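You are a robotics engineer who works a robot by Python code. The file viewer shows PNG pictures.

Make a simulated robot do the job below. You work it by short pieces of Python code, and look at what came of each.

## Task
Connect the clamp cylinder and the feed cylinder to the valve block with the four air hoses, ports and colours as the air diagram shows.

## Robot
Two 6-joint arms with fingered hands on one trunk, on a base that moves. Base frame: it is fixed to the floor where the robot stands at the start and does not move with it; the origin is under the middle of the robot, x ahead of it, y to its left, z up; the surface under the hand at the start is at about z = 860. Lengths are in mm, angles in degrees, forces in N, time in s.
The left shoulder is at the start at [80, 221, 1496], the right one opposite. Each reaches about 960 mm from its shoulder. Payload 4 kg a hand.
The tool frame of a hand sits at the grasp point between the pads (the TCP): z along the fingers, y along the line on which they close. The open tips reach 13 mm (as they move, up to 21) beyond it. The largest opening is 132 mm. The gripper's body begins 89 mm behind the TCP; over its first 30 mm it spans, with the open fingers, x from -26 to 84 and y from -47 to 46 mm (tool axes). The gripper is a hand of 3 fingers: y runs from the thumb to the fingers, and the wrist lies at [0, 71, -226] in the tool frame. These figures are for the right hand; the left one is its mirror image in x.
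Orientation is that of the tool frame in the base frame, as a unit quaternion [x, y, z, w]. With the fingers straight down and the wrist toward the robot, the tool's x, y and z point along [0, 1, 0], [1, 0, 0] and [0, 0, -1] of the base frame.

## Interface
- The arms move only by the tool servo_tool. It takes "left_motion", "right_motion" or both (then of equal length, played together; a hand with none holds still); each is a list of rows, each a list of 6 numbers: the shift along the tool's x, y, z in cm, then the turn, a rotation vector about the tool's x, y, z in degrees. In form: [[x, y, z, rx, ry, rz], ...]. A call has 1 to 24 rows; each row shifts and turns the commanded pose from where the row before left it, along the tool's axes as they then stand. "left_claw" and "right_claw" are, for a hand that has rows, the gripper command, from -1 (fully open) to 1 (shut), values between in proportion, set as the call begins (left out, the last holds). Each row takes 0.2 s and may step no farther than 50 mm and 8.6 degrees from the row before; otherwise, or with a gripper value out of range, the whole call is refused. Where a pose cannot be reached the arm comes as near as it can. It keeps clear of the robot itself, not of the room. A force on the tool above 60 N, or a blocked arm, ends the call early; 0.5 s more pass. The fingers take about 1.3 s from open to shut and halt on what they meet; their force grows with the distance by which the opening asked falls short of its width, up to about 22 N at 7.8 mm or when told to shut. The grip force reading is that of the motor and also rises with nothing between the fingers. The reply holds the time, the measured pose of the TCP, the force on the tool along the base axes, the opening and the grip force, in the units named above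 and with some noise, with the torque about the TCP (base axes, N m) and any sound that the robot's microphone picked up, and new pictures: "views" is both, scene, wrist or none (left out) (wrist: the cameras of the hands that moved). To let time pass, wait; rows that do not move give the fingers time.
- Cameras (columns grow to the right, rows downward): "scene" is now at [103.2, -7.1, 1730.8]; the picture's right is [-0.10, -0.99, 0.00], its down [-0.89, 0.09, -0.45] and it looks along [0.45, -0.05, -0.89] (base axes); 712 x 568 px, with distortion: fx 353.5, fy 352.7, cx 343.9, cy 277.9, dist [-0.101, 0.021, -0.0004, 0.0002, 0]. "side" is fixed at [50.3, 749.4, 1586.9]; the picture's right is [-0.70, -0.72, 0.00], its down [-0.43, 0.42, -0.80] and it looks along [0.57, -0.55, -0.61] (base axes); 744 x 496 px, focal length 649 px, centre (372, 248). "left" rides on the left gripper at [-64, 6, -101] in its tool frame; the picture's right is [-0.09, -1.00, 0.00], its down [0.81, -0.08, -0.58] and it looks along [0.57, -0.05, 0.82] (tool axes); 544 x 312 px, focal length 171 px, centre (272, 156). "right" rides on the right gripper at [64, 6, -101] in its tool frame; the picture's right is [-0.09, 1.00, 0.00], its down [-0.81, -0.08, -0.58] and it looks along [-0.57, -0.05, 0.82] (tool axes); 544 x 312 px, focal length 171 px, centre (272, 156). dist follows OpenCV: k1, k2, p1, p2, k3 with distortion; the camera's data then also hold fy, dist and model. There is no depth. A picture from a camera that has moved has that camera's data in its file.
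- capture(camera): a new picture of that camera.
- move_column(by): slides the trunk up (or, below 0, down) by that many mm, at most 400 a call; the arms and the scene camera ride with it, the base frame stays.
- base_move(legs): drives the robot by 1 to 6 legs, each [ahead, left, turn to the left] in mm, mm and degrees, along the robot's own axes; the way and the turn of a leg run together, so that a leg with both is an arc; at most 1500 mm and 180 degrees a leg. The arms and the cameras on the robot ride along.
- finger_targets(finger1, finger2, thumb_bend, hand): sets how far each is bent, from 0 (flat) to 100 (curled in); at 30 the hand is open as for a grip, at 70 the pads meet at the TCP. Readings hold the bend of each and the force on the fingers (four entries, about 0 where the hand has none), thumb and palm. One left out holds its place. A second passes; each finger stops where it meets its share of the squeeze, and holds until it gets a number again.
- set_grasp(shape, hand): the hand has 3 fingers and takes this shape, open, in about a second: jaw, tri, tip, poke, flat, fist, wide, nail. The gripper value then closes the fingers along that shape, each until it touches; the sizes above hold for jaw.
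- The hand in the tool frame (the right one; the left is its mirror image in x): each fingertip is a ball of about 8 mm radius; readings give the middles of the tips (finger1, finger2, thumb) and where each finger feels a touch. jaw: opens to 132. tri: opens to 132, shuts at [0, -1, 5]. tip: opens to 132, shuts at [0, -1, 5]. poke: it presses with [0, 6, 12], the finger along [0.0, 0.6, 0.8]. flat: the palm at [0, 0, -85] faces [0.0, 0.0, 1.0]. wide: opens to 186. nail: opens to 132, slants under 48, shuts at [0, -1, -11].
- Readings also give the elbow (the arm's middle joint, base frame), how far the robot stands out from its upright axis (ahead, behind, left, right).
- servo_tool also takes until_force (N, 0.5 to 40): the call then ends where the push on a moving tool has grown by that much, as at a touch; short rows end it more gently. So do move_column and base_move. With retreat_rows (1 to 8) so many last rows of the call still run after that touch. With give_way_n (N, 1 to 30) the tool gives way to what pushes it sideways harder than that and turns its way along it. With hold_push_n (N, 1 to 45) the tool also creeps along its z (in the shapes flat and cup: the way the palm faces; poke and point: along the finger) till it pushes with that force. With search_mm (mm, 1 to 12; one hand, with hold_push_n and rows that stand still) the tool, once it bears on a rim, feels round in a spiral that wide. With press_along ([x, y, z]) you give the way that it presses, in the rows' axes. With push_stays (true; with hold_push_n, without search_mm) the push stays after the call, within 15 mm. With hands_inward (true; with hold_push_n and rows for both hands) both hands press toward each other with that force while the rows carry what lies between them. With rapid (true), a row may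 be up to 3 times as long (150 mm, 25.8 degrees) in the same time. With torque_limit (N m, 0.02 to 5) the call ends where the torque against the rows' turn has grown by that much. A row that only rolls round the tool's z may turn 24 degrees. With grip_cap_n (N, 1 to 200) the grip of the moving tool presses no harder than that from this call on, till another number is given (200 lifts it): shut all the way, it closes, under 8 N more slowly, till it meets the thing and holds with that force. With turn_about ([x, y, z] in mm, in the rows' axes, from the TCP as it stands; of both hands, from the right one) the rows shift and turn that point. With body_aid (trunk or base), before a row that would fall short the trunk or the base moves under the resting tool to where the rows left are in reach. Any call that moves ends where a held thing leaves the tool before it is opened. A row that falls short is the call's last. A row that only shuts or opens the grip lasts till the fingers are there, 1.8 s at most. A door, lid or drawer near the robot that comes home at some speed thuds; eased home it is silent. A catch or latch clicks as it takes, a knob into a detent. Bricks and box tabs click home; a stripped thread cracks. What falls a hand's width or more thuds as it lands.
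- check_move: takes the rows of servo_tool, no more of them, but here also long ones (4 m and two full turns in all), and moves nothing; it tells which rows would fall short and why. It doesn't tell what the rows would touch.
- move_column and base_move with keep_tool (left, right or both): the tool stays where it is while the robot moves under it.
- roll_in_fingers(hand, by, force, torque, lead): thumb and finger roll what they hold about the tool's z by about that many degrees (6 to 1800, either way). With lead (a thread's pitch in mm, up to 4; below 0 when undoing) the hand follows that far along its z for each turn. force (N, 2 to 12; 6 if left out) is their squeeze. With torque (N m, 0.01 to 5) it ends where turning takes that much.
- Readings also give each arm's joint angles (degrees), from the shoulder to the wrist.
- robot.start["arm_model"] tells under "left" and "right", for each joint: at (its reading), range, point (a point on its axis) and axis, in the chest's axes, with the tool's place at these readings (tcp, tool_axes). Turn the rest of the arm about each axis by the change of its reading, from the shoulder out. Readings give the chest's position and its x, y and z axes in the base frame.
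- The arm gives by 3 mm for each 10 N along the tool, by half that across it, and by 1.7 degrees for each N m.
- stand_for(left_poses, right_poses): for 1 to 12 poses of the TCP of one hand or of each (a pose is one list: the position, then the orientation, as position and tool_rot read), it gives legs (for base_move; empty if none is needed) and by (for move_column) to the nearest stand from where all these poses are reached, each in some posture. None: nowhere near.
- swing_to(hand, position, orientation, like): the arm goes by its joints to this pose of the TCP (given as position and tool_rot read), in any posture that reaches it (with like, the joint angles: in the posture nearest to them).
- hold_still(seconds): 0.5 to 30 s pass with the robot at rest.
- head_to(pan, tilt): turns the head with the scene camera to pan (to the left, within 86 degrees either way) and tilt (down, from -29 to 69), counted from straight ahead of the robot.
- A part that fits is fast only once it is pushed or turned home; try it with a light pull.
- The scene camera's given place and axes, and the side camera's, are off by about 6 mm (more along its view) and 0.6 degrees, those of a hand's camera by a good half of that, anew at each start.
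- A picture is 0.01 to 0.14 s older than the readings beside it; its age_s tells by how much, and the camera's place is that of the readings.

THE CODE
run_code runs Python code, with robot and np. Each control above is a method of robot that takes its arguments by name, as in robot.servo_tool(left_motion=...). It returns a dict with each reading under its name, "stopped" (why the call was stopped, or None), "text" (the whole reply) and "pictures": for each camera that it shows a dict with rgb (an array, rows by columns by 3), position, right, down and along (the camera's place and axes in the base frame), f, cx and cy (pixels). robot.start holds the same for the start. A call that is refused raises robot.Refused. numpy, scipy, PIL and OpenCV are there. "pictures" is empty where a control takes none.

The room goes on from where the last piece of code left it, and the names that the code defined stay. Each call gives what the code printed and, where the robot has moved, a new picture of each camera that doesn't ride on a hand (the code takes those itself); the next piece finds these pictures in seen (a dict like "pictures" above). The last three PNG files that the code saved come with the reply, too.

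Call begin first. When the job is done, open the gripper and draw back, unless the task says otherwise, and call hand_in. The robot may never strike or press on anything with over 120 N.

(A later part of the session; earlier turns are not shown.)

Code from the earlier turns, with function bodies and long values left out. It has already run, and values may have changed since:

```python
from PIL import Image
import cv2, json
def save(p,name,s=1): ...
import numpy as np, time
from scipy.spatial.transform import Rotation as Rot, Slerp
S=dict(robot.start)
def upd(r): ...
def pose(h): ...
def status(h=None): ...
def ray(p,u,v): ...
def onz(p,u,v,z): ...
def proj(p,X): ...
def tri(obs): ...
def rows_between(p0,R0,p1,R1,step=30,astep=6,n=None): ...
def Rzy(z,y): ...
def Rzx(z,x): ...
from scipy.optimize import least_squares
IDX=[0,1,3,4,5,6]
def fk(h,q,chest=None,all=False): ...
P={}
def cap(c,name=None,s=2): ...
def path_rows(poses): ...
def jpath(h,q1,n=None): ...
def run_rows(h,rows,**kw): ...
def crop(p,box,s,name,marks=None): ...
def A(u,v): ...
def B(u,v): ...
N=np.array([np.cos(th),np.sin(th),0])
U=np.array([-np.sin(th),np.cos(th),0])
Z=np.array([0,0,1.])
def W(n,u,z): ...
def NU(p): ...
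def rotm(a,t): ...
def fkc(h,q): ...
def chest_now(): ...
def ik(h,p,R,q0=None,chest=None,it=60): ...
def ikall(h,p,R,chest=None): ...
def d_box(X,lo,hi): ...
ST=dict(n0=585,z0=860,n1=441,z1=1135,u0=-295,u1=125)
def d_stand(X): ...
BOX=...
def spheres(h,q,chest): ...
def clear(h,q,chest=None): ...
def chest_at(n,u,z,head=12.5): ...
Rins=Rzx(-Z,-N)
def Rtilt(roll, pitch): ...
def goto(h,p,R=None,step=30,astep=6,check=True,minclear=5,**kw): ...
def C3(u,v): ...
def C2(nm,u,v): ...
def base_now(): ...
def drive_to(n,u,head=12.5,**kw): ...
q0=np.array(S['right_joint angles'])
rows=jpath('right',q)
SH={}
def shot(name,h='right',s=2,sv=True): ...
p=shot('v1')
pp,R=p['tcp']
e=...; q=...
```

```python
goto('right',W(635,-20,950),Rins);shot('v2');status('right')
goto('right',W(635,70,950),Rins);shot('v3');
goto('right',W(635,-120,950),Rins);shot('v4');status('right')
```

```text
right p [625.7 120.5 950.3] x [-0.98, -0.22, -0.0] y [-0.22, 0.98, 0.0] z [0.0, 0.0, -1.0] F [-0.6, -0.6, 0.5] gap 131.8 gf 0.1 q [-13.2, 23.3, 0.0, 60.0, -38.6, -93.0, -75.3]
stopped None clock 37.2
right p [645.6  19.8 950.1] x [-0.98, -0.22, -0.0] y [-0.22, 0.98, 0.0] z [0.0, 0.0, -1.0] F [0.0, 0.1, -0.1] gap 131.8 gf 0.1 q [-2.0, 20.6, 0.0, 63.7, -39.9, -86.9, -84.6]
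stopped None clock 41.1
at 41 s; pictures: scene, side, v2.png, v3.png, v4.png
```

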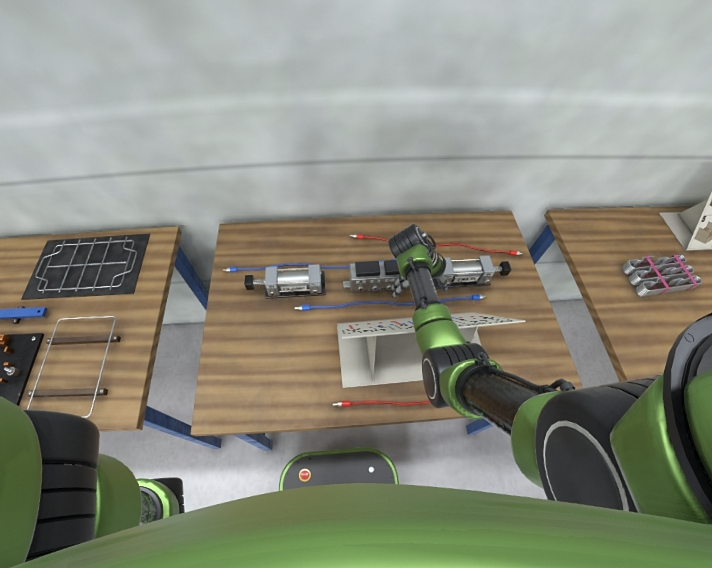

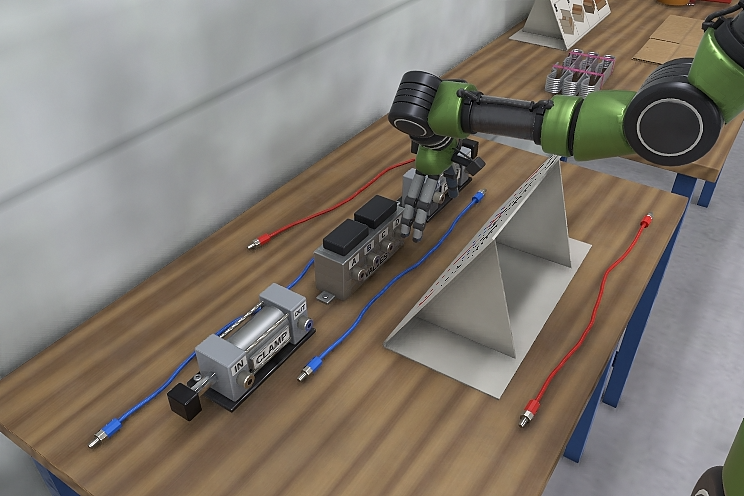

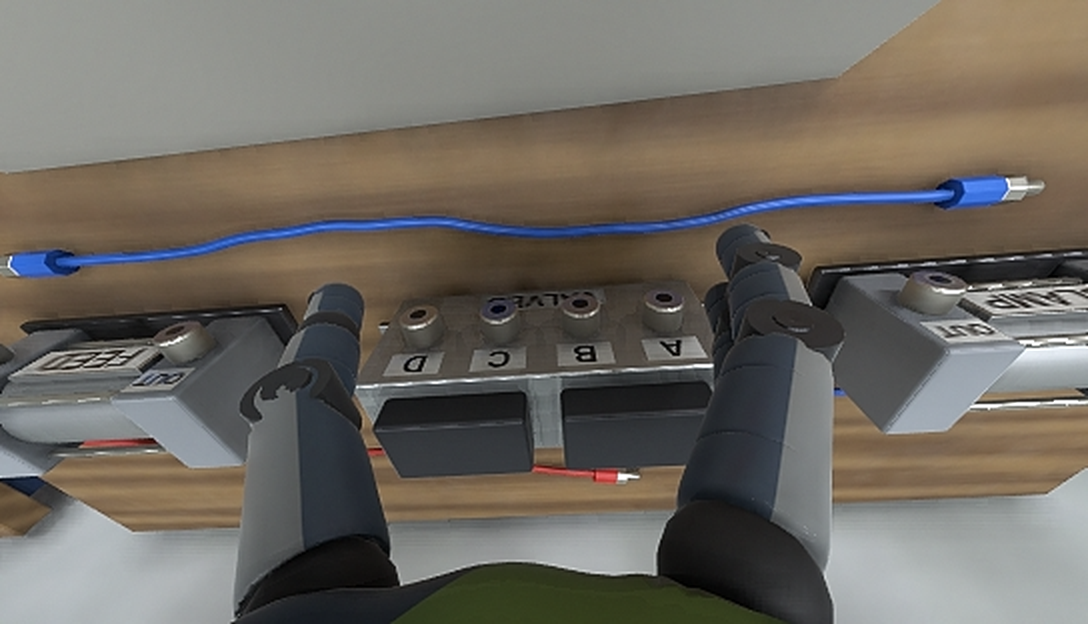

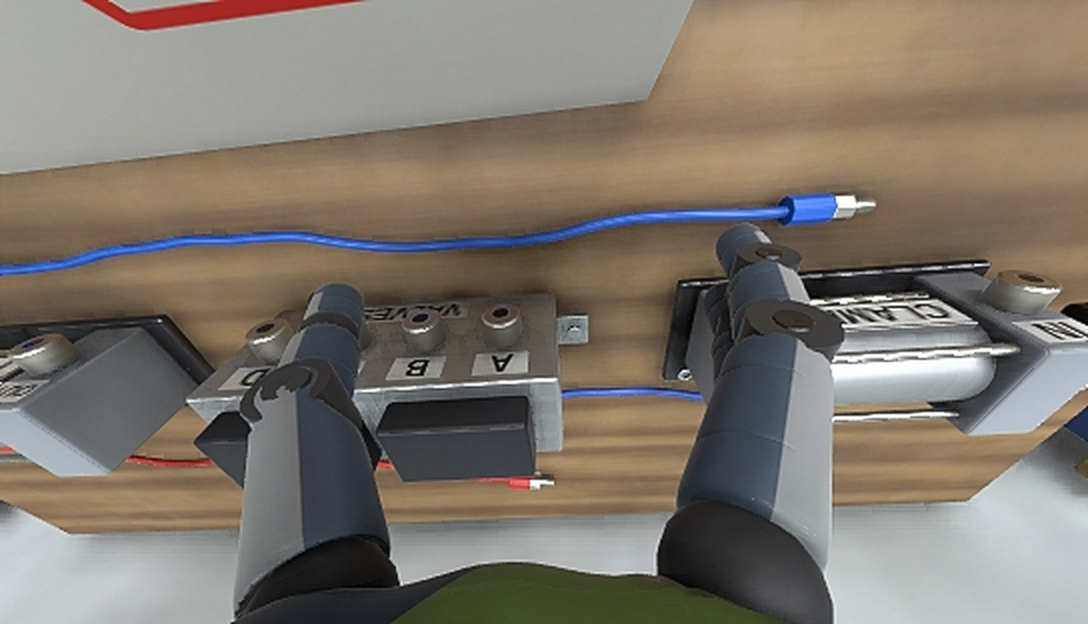

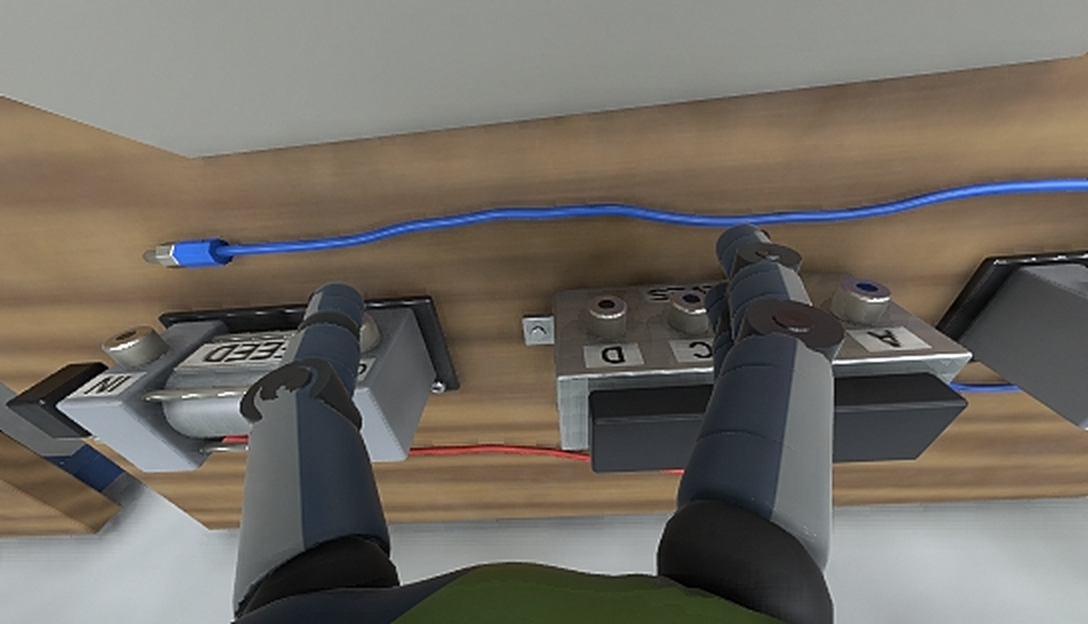

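```python
def montage(items,name,half=16,s=8,cols=6):
    # items: (label,pic,u,v) ; draws tick grid, centre = (u,v) rounded
    tiles=[]
    for lab,p,u,v in items:
        a=p['rgb'];M=np.array([[1/s,0,u-half+0.5/s],[0,1/s,v-half+0.5/s]],np.float32)
        t=cv2.warpAffine(a,M,(2*half*s,2*half*s),flags=cv2.INTER_CUBIC|cv2.WARP_INVERSE_MAP)
        c=half*s
        for d in [(-1,0),(1,0),(0,1),(0,-1)]:
            cv2.line(t,(c+d[0]*int(0.7*c),c+d[1]*int(0.7*c)),(c+d[0]*c,c+d[1]*c),(0,255,0),1)
        cv2.circle(t,(c,c),1,(0,255,0),-1)
        cv2.putText(t,lab,(3,14),cv2.FONT_HERSHEY_SIMPLEX,0.5,(255,255,0),1)
        t[0,:]=255;t[:,0]=255
        tiles.append(t)
    while len(tiles)%cols: tiles.append(np.zeros_like(tiles[0]))
    Image.fromarray(np.vstack([np.hstack(tiles[i:i+cols]) for i in range(0,len(tiles),cols)])).save(name)
OBS={'A':{'v1':(641,243),'v2':(664,297),'v3':(501,313),'v4':(867,287)},
'B':{'v1':(577,247),'v2':(582,303),'v3':(421,318)},
'C':{'v1':(513,251),'v2':(499,309),'v4':(692,298)},
'D':{'v1':(451,255),'v2':(418,314),'v3':(265,329),'v4':(607,304)},
'cOUT':{'v1':(851,228),'v2':(941,278)},'cIN':{'v1':(1066,213),'v3':(1030,275)},
'fOUT':{'v1':(260,268),'v2':(175,330),'v3':(31,344)},'fIN':{'v1':(92,281),'v4':(126,335)}}
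OBS={k:{n:(u/2-0.25,v/2-0.25) for n,(u,v) in o.items()} for k,o in OBS.items()}
montage([(k+' '+n,P[n],u,v) for k,o in OBS.items() for n,(u,v) in o.items()],'a.png',half=14,s=8)
for k,o in OBS.items():
    X,e=tri([(P[n],u,v) for n,(u,v) in o.items()]);print(k,NU(X),e)
```

```text
A [675.5  42.5 898.9] [2.0, 0.7, 1.1, 0.5]
B [674.8  -1.1 899.1] [1.7, 0.7, 1.3]
C [674.8 -45.3 898.3] [1.0, 0.4, 0.7]
D [673.2 -89.5 899.2] [1.1, 0.5, 0.8, 0.1]
cOUT [680.9 186.6 894.2] [1.3, 1.3]
cIN [692.3 346.7 876.9] [1.5, 1.5]
fOUT [ 671.  -228.7  899.1] [0.9, 0.9, 0.9]
fIN [ 673.9 -371.7  891.7] [0.4, 0.4]
at 41 s; pictures: a.png
```

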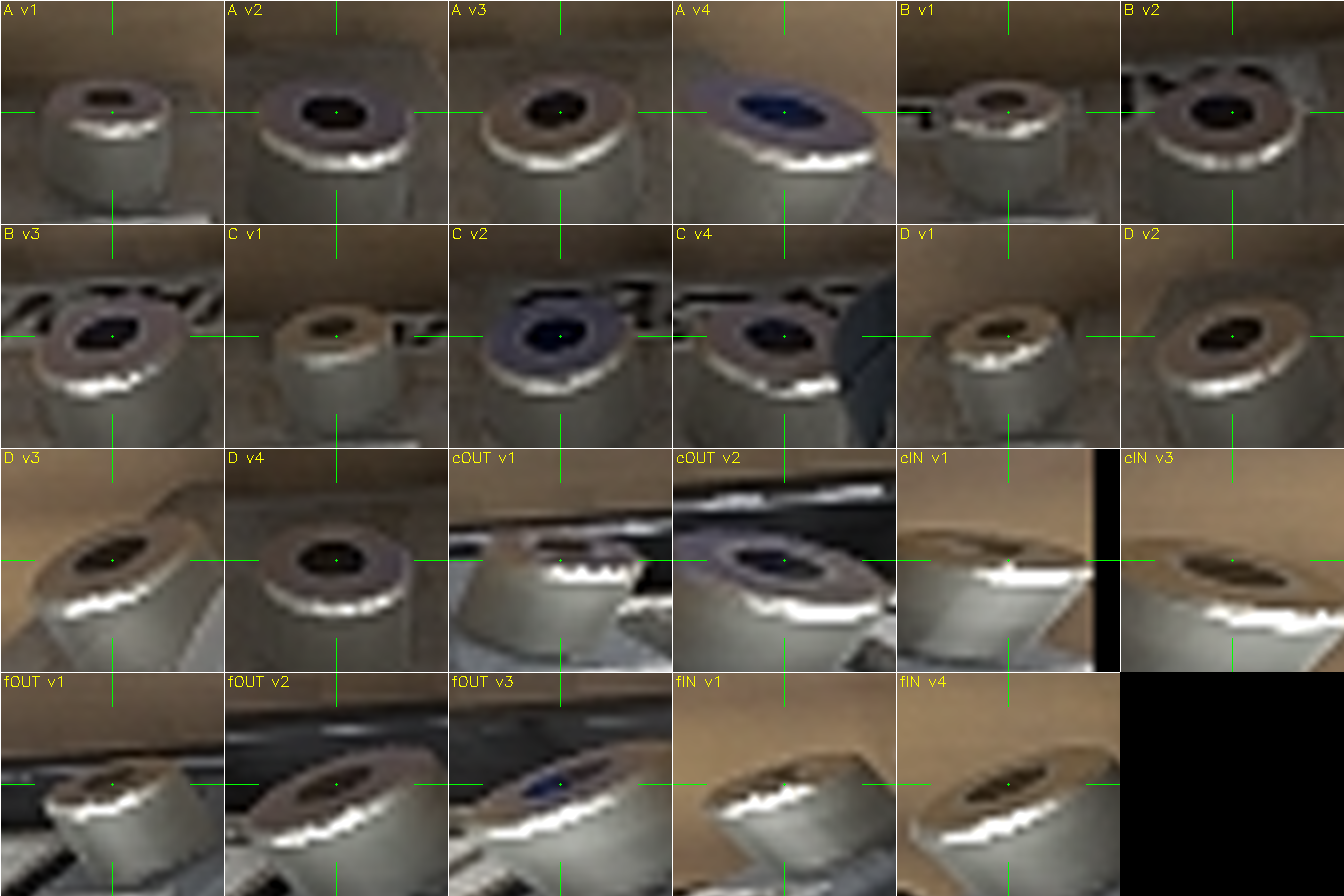

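```python
def adj(O,d):
    for (k,n),(dx,dy) in d.items():
        u,v=O[k][n];O[k][n]=(u+dx/8,v+dy/8)
adj(OBS,{('A','v1'):(-3,-14),('A','v2'):(-3,1),('A','v3'):(-4,-5),('A','v4'):(-1,-2),('B','v1'):(-5,-12),('B','v2'):(-9,0),('B','v3'):(-5,-2),('C','v1'):(-4,-8),('C','v2'):(-5,-1),('C','v4'):(-4,1),('D','v1'):(-6,-6),('D','v2'):(-3,-1),('D','v3'):(0,-5),('D','v4'):(-5,0),('cOUT','v1'):(3,-14),('cOUT','v2'):(-6,4),('cIN','v1'):(-18,-15),('cIN','v3'):(2,12),('fOUT','v1'):(-4,-5),('fOUT','v2'):(1,-2),('fOUT','v3'):(5,-4),('fIN','v1'):(-6,-8),('fIN','v4'):(-4,-1)})
P['r0']=None
rr=lambda u,v:(1088-u,624-v)
O2={'sbR':{'r1':(508,205),'r3':rr(325,530),'v1':(138,142),'v4':(192,157)},
'sbL':{'r3':rr(769,477),'v1':(772,69),'v2':(836,76),'v3':(648,99)},
'b1R':{'r1':(577,247),'r2':(846,276),'r3':rr(222,612),'v1':(106,221),'v4':(143,257)},
'b1L':{'r2':(214,318),'r3':rr(946,538),'v1':(938,156),'v2':(1045,186),'v3':(877,205)},
'tabR':{'r2':(596,208),'v4':(538,331)},
'stR':{'r1':(78,541),'r3':rr(206,177)},
'dotIN':{'r1':(322,273),'r4':rr(314,358)},'dotOUT':{'r1':(226,149),'r4':rr(404,350)},
'fb':{'r1':(584,36),'r2':(671,239),'v3':(163,315),'v4':(432,296)},
'cb':{'r2':(299,265),'v2':(816,270),'v3':(678,281),'v4':(986,258)},
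'vtR':{'r2':(590,254),'v1':(403,304),'v3':(186,403),'v4':(556,378)}}
O2={k:{n:(u/2-0.5,v/2-0.5) for n,(u,v) in o.items()} for k,o in O2.items()}
montage([(k+' '+n,P[n],u,v) for k,o in O2.items() for n,(u,v) in o.items()],'a.png',half=10,s=8,cols=8)
```

```text
at 41 s; pictures: a.png
```

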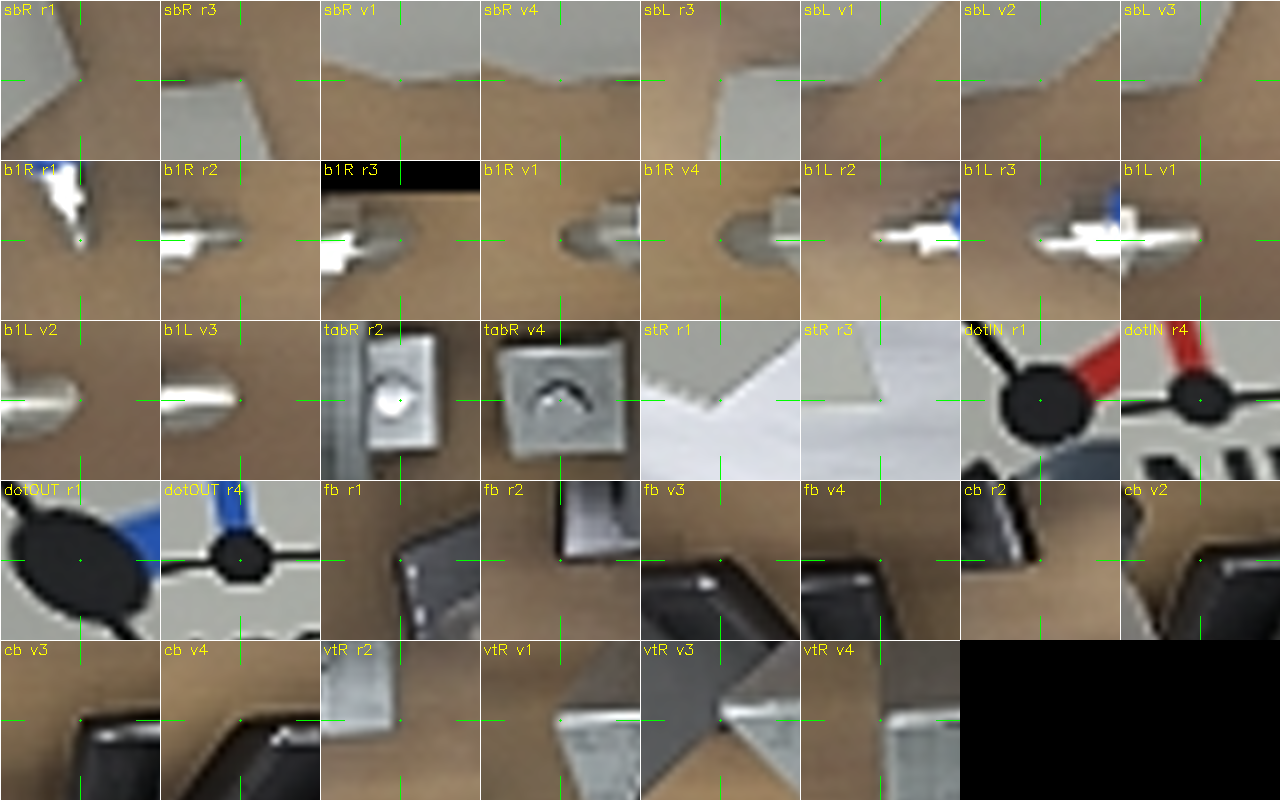

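```python
adj(O2,{('sbR','r1'):(-1,-2),('sbR','r3'):(4,-2),('sbR','v1'):(-4,4),('sbR','v4'):(-2,2),('sbL','r3'):(2,-10),('sbL','v1'):(-4,3),('sbL','v2'):(3,5),('sbL','v3'):(-1,4),
('tabR','r2'):(-6,-3),('tabR','v4'):(4,4),('stR','r1'):(-8,8),('stR','r3'):(3,2),('dotIN','r1'):(6,4),('dotIN','r4'):(3,-2),('dotOUT','r1'):(-1,6),('dotOUT','r4'):(1,-3),
('vtR','r2'):(-7,8),('vtR','v1'):(-5,-4),('vtR','v3'):(-1,-6),('vtR','v4'):(3,-4),('cb','v2'):(0,-8),('cb','v3'):(0,-2),('cb','v4'):(0,-2),('fb','v3'):(2,0),('fb','v4'):(-2,2),('cb','r2'):(0,4)})
ALL={**OBS,**O2}
WT={k:(0.4 if k in('b1R','b1L','fb','cb','cIN') else 1) for k in ALL}
def camR(p): return np.stack([p['right'],p['down'],p['along']],1)
def corr(p,m,dv=np.zeros(6)):
    Rc=camR(p);o=np.array(p['position'])+Rc@(m[:3]+dv[:3]);R2=Rc@Rot.from_rotvec(np.radians(m[3:6]+dv[3:])).as_matrix()
    return dict(p,position=o,right=R2[:,0],down=R2[:,1],along=R2[:,2],f=p['f']*(1+m[6]/100),cx=p['cx']-0.5,cy=p['cy']-0.5)
def BA(ALL,verbose=True):
    views=sorted({n for o in ALL.values() for n in o});keys=list(ALL)
    X0=np.array([tri([(P[n],u,v) for n,(u,v) in ALL[k].items()])[0] for k in keys])
    def f(x):
        m=x[:7];dv=x[7:7+6*len(views)].reshape(-1,6);X=x[7+6*len(views):].reshape(-1,3)
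        cs={n:corr(P[n],m,dv[i]) for i,n in enumerate(views)}
        r=[(proj(cs[n],X[i])[0]-uv)/0.3*WT.get(k,1) for i,k in enumerate(keys) for n,uv in ALL[k].items()]
        return np.r_[np.concatenate(r),m[:3]/3,m[3:6]/0.4,m[6]/0.5,(dv/[.5,.5,.5,.12,.12,.12]).ravel()]
    r=least_squares(f,np.r_[np.zeros(7+6*len(views)),X0.ravel()],loss='soft_l1')
    x=r.x;cov=np.linalg.inv(r.jac.T@r.jac)
    m=x[:7];dv=x[7:7+6*len(views)].reshape(-1,6);X=dict(zip(keys,x[7+6*len(views):].reshape(-1,3)))
    if verbose:
        print('mount',m.round(2).tolist(),np.sqrt(np.diag(cov))[:7].round(2).tolist(),'cost',r.cost,len(r.fun)-len(x))
        for i,n in enumerate(views): print(n,dv[i].round(2).tolist())
        for k in keys: print(k,NU(X[k]),[np.round(proj(corr(P[n],m,dv[views.index(n)]),X[k])[0]-uv,1).tolist() for n,uv in ALL[k].items()])
    return m,X
MOUNT,XP=BA(ALL)
```

```text
mount [3.77, -0.33, -4.18, 0.35, 0.19, -0.37, 0.02] [0.64, 1.58, 2.81, 0.22, 0.14, 0.16, 0.4] cost 20.056961767108266 65
r1 [-0.18, 0.15, 0.02, -0.05, -0.03, -0.01]
r2 [0.16, 0.1, -0.06, -0.03, 0.03, 0.02]
r3 [-0.03, -0.08, -0.0, 0.02, -0.03, 0.04]
r4 [-0.06, -0.26, 0.0, 0.07, -0.02, -0.04]
v1 [0.17, -0.26, 0.09, 0.01, -0.03, -0.09]
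v2 [0.15, 0.04, -1.12, 0.04, -0.04, 0.0]
v3 [0.0, 0.01, 0.03, 0.0, 0.05, 0.04]
v4 [-0.15, 0.28, 0.39, -0.03, 0.09, -0.0]
A [670.9  47.3 902.3] [[0.1, -0.1], [-0.1, -0.1], [0.0, 0.3], [-0.0, 0.0]]
B [670.7   3.4 902.4] [[0.0, -0.0], [-0.0, -0.1], [0.0, 0.1]]
C [670.9 -40.6 902. ] [[0.1, -0.0], [-0.1, -0.0], [-0.0, 0.1]]
D [670.9 -85.  901.3] [[0.1, -0.1], [0.1, 0.1], [-0.1, 0.2], [-0.1, -0.2]]
cOUT [671.2 183.9 904.2] [[0.0, -0.0], [-0.0, 0.0]]
cIN [672.1 313.  903.9] [[0.2, 0.1], [-0.2, -0.1]]
fOUT [ 670.2 -225.9  900.2] [[0.1, -0.1], [-0.1, 0.1], [0.1, -0.1]]
fIN [ 670.1 -358.6  899.7] [[-0.2, 0.1], [0.1, -0.1]]
sbR [ 587.8 -292.5  863.9] [[0.1, -0.0], [-0.2, -0.1], [0.1, -0.2], [-0.1, 0.1]]
sbL [582.5 127.3 863.7] [[0.1, -0.3], [-1.1, -0.0], [0.4, 0.1], [0.0, -0.1]]
b1R [ 637.  -352.8  868.2] [[-0.2, 1.4], [0.4, 0.5], [0.2, 1.0], [0.3, 0.2], [0.8, 0.3]]
b1L [641.8 254.5 867. ] [[-0.1, -0.0], [-0.2, 0.4], [-0.0, -0.0], [-0.1, 0.3], [-0.1, -0.3]]
tabR [ 716.4 -125.9  863.1] [[-0.4, 0.0], [-0.2, 0.0]]
stR [ 438.  -294.8 1122.7] [[-0.0, -0.0], [0.0, 0.0]]
dotIN [ 505.5 -259.2 1010.7] [[-0.1, 0.1], [-0.0, -0.1]]
dotOUT [ 503.4 -192.8 1009.6] [[-0.0, 0.0], [-0.0, -0.0]]
fb [ 683.1 -195.4  858.8] [[-0.3, -0.1], [-0.2, -0.2], [0.1, 0.5], [-0.5, -0.3]]
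cb [685.4 156.9 859. ] [[0.2, -0.2], [-0.3, -0.5], [0.2, 0.0], [0.2, 0.5]]
vtR [ 688.  -113.2  935.6] [[0.4, 0.0], [0.1, 0.3], [-0.0, -0.5], [0.2, 0.1]]
at 41 s; pictures: none, as the robot has not moved
```

```python
def CC(p): return corr(p,MOUNT)
def ortho(p,c,half=(60,30),s=8,z=868,name=None,grid=10):
    # top view on plane z: image right = -u, image up = +n ; c=(n,u)
    cp=CC(p) if 'dist' not in p and p['rgb'].shape[1]==544 else p
    us=c[1]+half[0]-(np.arange(int(2*half[0]*s))+.5)/s; ns=c[0]+half[1]-(np.arange(int(2*half[1]*s))+.5)/s
    UU,NN=np.meshgrid(us,ns);X=NN[...,None]*N+UU[...,None]*U+z*Z
    uv=proj(cp,X.reshape(-1,3)).reshape(*UU.shape,2).astype(np.float32)
    a=cv2.remap(p['rgb'],uv[...,0],uv[...,1],cv2.INTER_CUBIC)
    for u in np.arange(np.ceil((c[1]-half[0])/grid)*grid,c[1]+half[0],grid):
        x=int((c[1]+half[0]-u)*s);cv2.line(a,(x,0),(x,10),(255,255,0),1);cv2.putText(a,str(int(u)),(x-12,22),cv2.FONT_HERSHEY_SIMPLEX,0.38,(255,255,0),1)
        for n in np.arange(np.ceil((c[0]-half[1])/grid)*grid,c[0]+half[1],grid): cv2.circle(a,(x,int((c[0]+half[1]-n)*s)),1,(0,255,0),-1)
    for n in np.arange(np.ceil((c[0]-half[1])/grid)*grid,c[0]+half[1],grid):
        y=int((c[0]+half[1]-n)*s);cv2.line(a,(0,y),(10,y),(255,255,0),1);cv2.putText(a,str(int(n)),(12,y+4),cv2.FONT_HERSHEY_SIMPLEX,0.38,(255,255,0),1)
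    if name: Image.fromarray(a).save(name)
    return a
Image.fromarray(np.vstack([ortho(P['v3'],(640,220)),ortho(P['v4'],(637,-320))])).save('a.png')
def claw(h,v,n=5,**kw):
    return upd(robot.servo_tool(**{h+'_motion':[[0]*6]*n,h+'_claw':float(v)},**kw))
goto('right',W(640,-60,1000),Rins)
for v in [0,0.3,0.45,0.6,0.75]:
    claw('right',v);print(v,S['right_finger_gap'],S['right_fingertips'],S['right_bend'])
shot('g1')
```

```text
0 65.3 [[12.0, 40.7, 5.6], [-12.4, 41.1, 4.2], [0.4, -41.5, 4.3]] [50.0, 50.0, 50.0]
0.3 46.9 [[11.4, 31.4, 4.6], [-11.9, 31.3, 4.6], [-0.5, -32.7, 3.7]] [56.0, 56.0, 56.0]
0.45 35.8 [[11.6, 26.0, 5.1], [-11.9, 26.2, 5.3], [0.1, -27.8, 4.1]] [59.0, 59.0, 59.0]
0.6 25.8 [[11.5, 21.1, 5.0], [-11.6, 20.8, 4.6], [-0.3, -22.0, 4.3]] [62.0, 62.0, 62.0]
0.75 16.5 [[12.2, 15.2, 4.9], [-12.4, 17.1, 4.7], [0.2, -17.2, 3.7]] [65.0, 65.0, 65.0]
at 52 s; pictures: scene, side, a.png, g1.png
```

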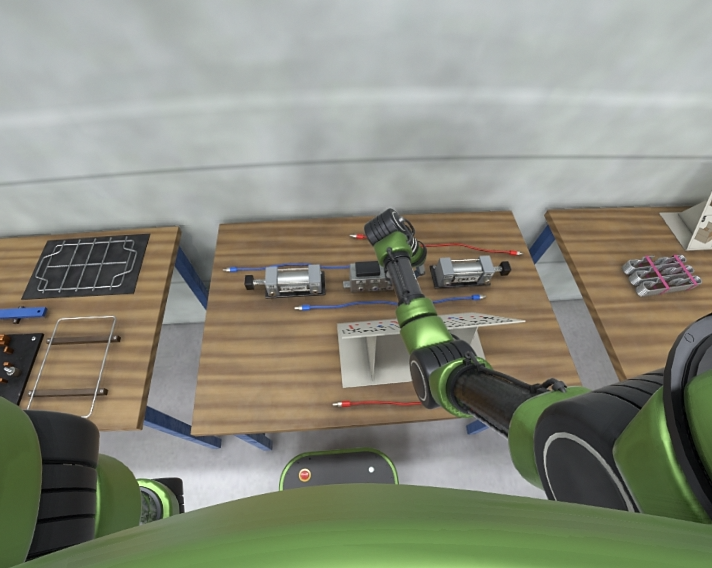

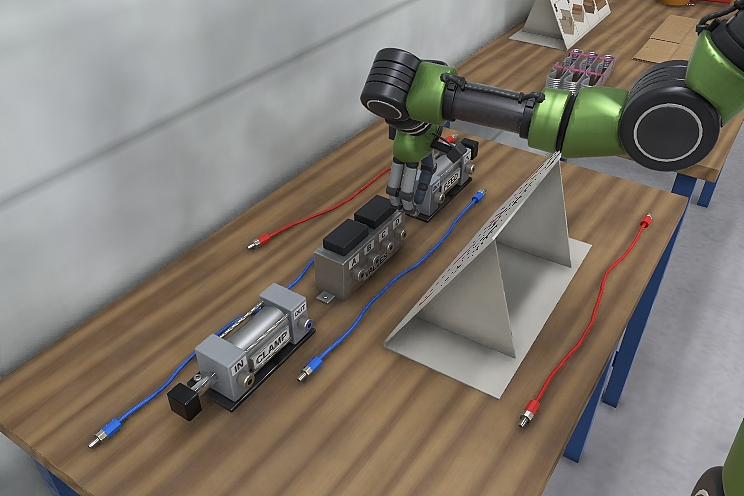

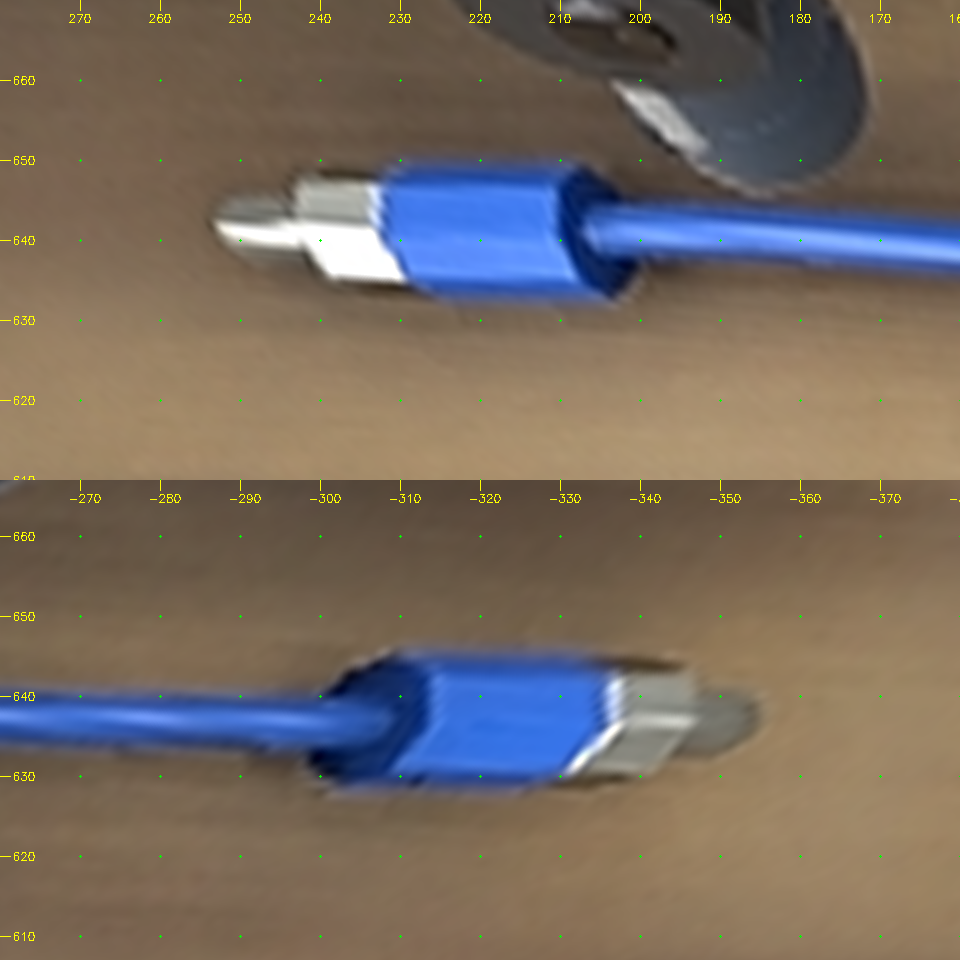

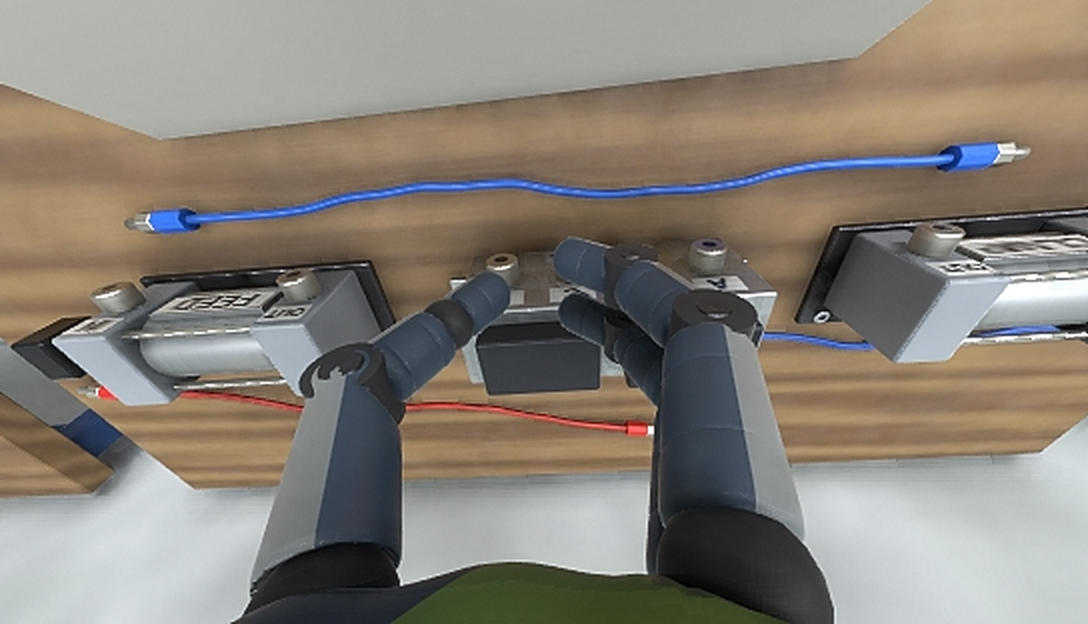

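```python
goto('right',W(640,-60,1030),Rins)
ims=[]
for sh in ['tri','tip','nail']:
    upd(robot.set_grasp(shape=sh,hand='right'))
    for v in [0.5,0.77]:
        claw('right',v,n=7);print(sh,v,S['right_finger_gap'],S['right_fingertips'],S['right_bend'])
    p=shot('g_'+sh,sv=False);ims.append(p['rgb'][80:260,130:420])
Image.fromarray(np.hstack(ims)).resize((290*3*2,360),Image.LANCZOS).save('a.png')
```

```text
tri 0.5 32.5 [[12.2, 24.5, 5.0], [-11.6, 24.8, 5.4], [0.6, -24.7, 3.8]] [60.0, 60.0, 60.0]
tri 0.77 15.5 [[12.1, 17.0, 5.6], [-12.4, 15.9, 5.7], [-0.3, -16.0, 4.4]] [65.0, 65.0, 65.0]
tip 0.5 34.1 [[12.5, 25.0, 4.8], [-12.4, 24.0, 5.3], [-0.3, -24.1, 3.8]] [60.0, 60.0, 60.0]
tip 0.77 14.6 [[11.1, 14.9, 6.6], [-11.6, 16.4, 4.8], [0.1, -15.4, 3.8]] [65.0, 65.0, 65.0]
nail 0.5 32.6 [[12.5, 24.8, -10.0], [-12.0, 23.7, -11.3], [-0.6, -25.5, -12.1]] [64.0, 65.0, 48.0]
nail 0.77 14.3 [[12.0, 14.7, -9.7], [-11.4, 15.1, -9.6], [0.1, -16.2, -11.9]] [71.0, 71.0, 51.0]
at 73 s; pictures: scene, side, a.png
```

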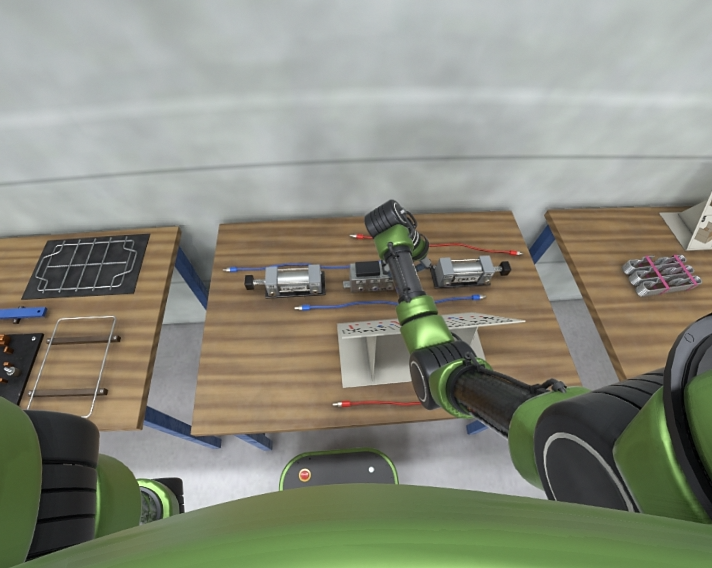

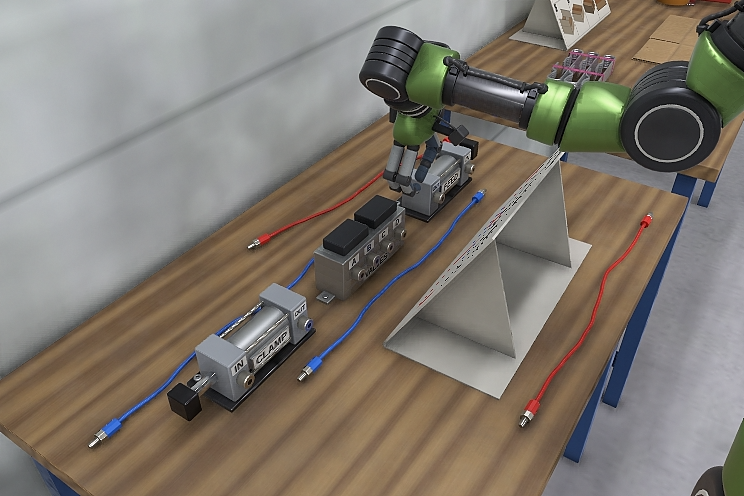

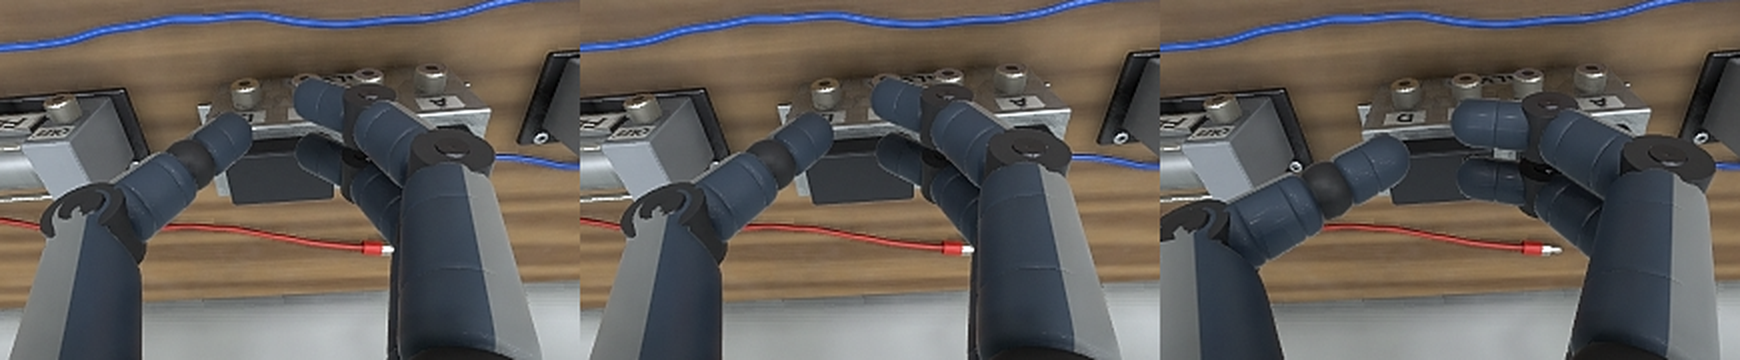

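```python
upd(robot.set_grasp(shape='jaw',hand='right'))
def toolcam(p):
    c=CC(p);pp,R=p['tcp'];return dict(c,position=R.inv().apply(c['position']-pp),right=R.inv().apply(c['right']),down=R.inv().apply(c['down']),along=R.inv().apply(c['along']))
tcs=[toolcam(p) for p in SH.values()]
print(np.array([t['position'] for t in tcs]))
TC=dict(tcs[0],**{k:np.mean([t[k] for t in tcs],0) for k in ['position','right','down','along']})
print({k:np.round(TC[k],4).tolist() for k in ['position','right','down','along']})
def onx(c,u,v,x):
    o,d=ray(c,u,v);return o+d*(x-o[0])/d[0]
for nm,(u,v,x) in dict(th_tip=(489,293,0),th_dip=(452,320,0),th_pip=(352,385,0),th_out=(300,390,0),th_base=(250,605,0),f_tip=(580,260,12),f_dip=(630,266,12),f_pip=(712,320,12),f_out=(757,315,12),f2_tip=(582,315,-12)).items():
    print(nm,onx(TC,u/2-.5,v/2-.5,x))
crop(P['g1'],(200,90,400,220),6,'a.png',proj(TC,[[12,16.2,5],[-12,16.2,5],[0,-17,4]]))
for k,o in dict(lab=[C2('v3',950,326),C2('v1',1020,251)],rod=[C2('v3',1015,350),C2('v1',1052,263)],hd=[C2('v2',890,431),C2('g1',897,362)],hd2=[C2('v2',950,343),C2('g1',946,277)]).items():
    X,e=tri([(CC(p),u,v) for p,u,v in o]);print(k,NU(X),e)
```

```text
[[  65.5   11.4 -103.8]
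 [  67.1   10.6 -103. ]
 [  65.7   10.4 -101.8]
 [  66.9   11.6 -103. ]
 [  65.8   10.5 -101.6]
 [  67.2    8.8 -103.3]
 [  67.2    8.9 -103.2]
 [  67.2    8.8 -103.3]]
{'position': [66.5878, 10.1347, -102.862], 'right': [-0.0872, 0.9962, 0.0014], 'down': [-0.8186, -0.0709, -0.57], 'along': [-0.5677, -0.0509, 0.8216]}
th_tip [  0.  -17.    8.9]
th_dip [  0.  -27.7  -7.4]
th_pip [  0.  -49.9 -35.7]
th_out [  0.  -64.6 -36.4]
th_base [  0.  -43.8 -84.3]
f_tip [12.  17.9  6.7]
f_dip [12.  33.9 -0.6]
f_pip [ 12.   48.  -32.7]
f_out [ 12.   59.5 -31.9]
f2_tip [-12.   18.1   6.9]
lab [688.9 275.  920.2] [4.6, 4.6]
rod [697.9 298.7 926.7] [0.4, 0.4]
hd [754.6 174.8 931.7] [1.1, 1.1]
hd2 [688.3 169.9 931.7] [1.2, 1.2]
at 74 s; pictures: scene, side, a.png
```

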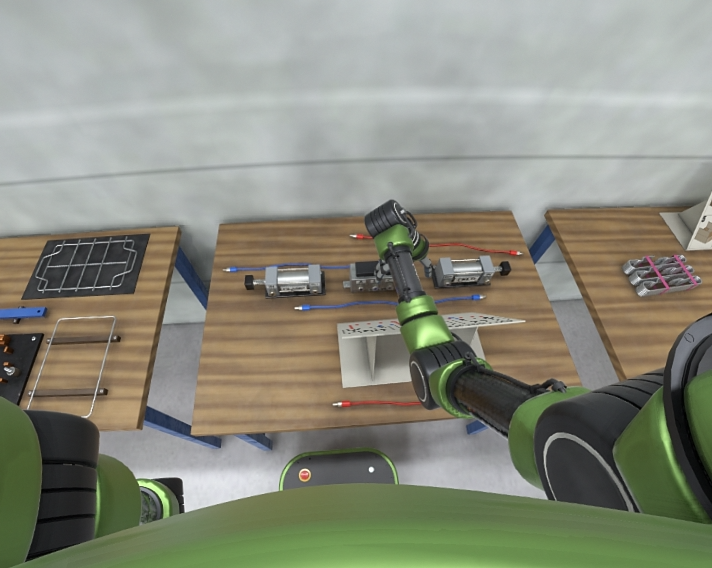

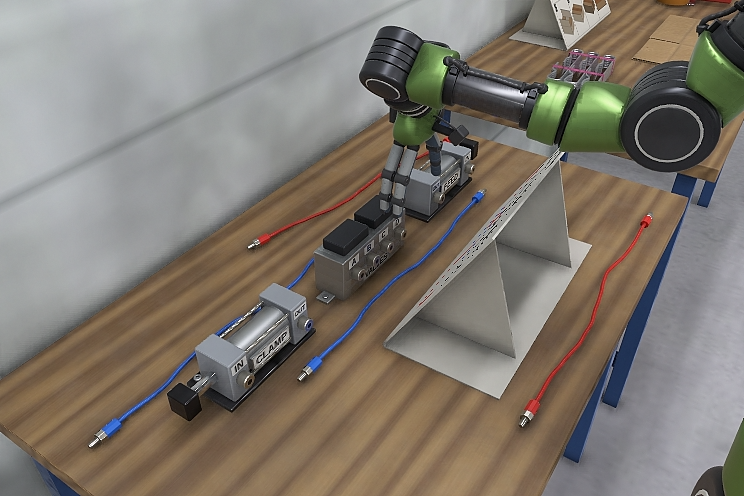

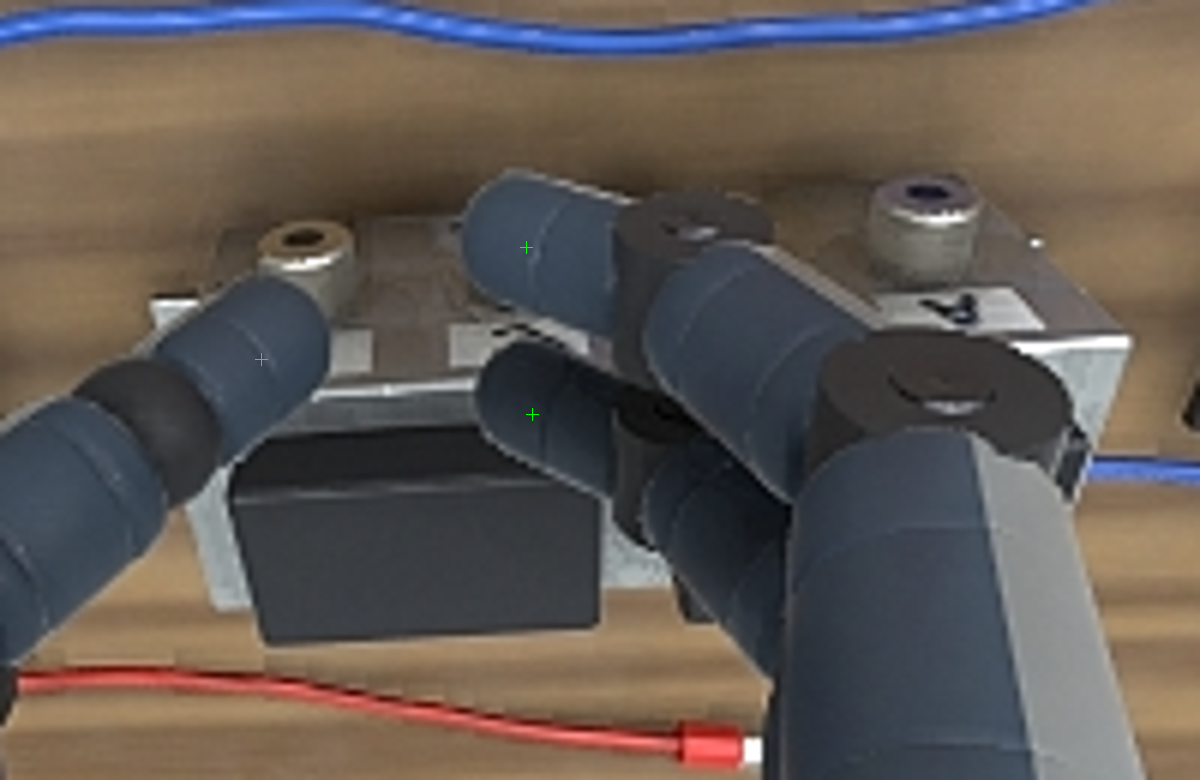

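```python
ST.update(n0=585,z0=862,n1=434,z1=1126,u0=-297,u1=130)
BOX.update({'valve':([688,-114,860],[762,76,962]),'clamp':([688,165,860],[756,420,934]),'feed':([688,-470,860],[756,-205,934])})
PORT={k:NU(XP[k]) for k in ['cIN','cOUT','A','B','C','D','fOUT','fIN']}
def Ryaw(a,R=None): return Rot.from_rotvec(Z*np.radians(a))*(Rins if R is None else R)
Rp=Ryaw(10);tcp=W(661,216,873)-Rp.apply([0,-75,0]);print(NU(tcp))
for bn,bu,cz in [(50,400,1584),(50,450,1584),(50,450,1540),(80,450,1584),(80,500,1560)]:
    ch=chest_at(bn+5,bu,cz);o=[]
    for d in [[0,0,130],[0,0,0],[-60,0,0]]:
        q,e=ik('right',tcp+W(*d),Rp,[0,30,0,50,-40,-90,-80],ch);o.append((q[IDX].round().tolist(),round(e),clear('right',q,ch)))
    print(bn,bu,cz,o)
```

```text
[648.  289.9 873. ]
50 400 1584 [([-20.0, 25.0, 65.0, -40.0, -97.0, -83.0], 0, (122, 'stand', 'fore')), ([-20.0, 43.0, 10.0, -43.0, -68.0, -58.0], 3, (24, 'clamp', 'palm')), ([-22.0, 21.0, 49.0, -39.0, -82.0, -68.0], 0, (68, 'clamp', 'palm'))]
50 450 1584 [([-14.0, 22.0, 70.0, -40.0, -95.0, -88.0], 0, (137, 'stand', 'fore')), ([-14.0, 33.0, 28.0, -42.0, -72.0, -68.0], 0, (21, 'clamp', 'palm')), ([-16.0, 18.0, 54.0, -40.0, -80.0, -74.0], 0, (68, 'clamp', 'palm'))]
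50 450 1540 [([-14.0, 22.0, 77.0, -41.0, -100.0, -93.0], 0, (122, 'stand', 'elbow')), ([-14.0, 26.0, 49.0, -40.0, -82.0, -77.0], 0, (21, 'clamp', 'palm')), ([-16.0, 15.0, 66.0, -40.0, -87.0, -80.0], 0, (68, 'clamp', 'palm'))]
80 450 1584 [([-15.0, 17.0, 77.0, -40.0, -97.0, -89.0], 0, (129, 'stand', 'fore')), ([-15.0, 24.0, 44.0, -41.0, -77.0, -72.0], 0, (21, 'clamp', 'palm')), ([-17.0, 12.0, 62.0, -40.0, -83.0, -74.0], 0, (68, 'clamp', 'palm'))]
80 500 1560 [([-10.0, 16.0, 83.0, -40.0, -97.0, -96.0], 0, (142, 'clamp', 'palm')), ([-10.0, 19.0, 56.0, -41.0, -79.0, -81.0], 0, (21, 'clamp', 'palm')), ([-11.0, 8.0, 71.0, -40.0, -83.0, -83.0], 0, (68, 'clamp', 'palm'))]
at 74 s; pictures: none, as the robot has not moved
```

```python
claw('right',-1,n=2)
goto('right',W(630,-60,1040),Rins)
drive_to(70,450)
goto('right',tcp+W(-10,0,70),Rp);status('right')
p=shot('p1')
Image.fromarray(ortho(p,(645,230),half=(80,50),s=6)).save('a.png')
```

```text
base [ 62.2 339.9] 12.5 stopped in leg 1: the robot was blocked (the scanner: something stands in the base's way); the commanded pose is now the measured one
right p [558.4 419.5 942.6] x [-0.92, -0.38, 0.0] y [-0.38, 0.92, 0.0] z [-0.0, -0.0, -1.0] F [0.6, 0.6, -0.3] gap 131.1 gf 0.0 q [-26.3, 27.8, 0.0, 51.4, -38.0, -91.9, -70.7]
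stopped None clock 83.2
at 84 s; pictures: scene, side, p1.png, a.png
```

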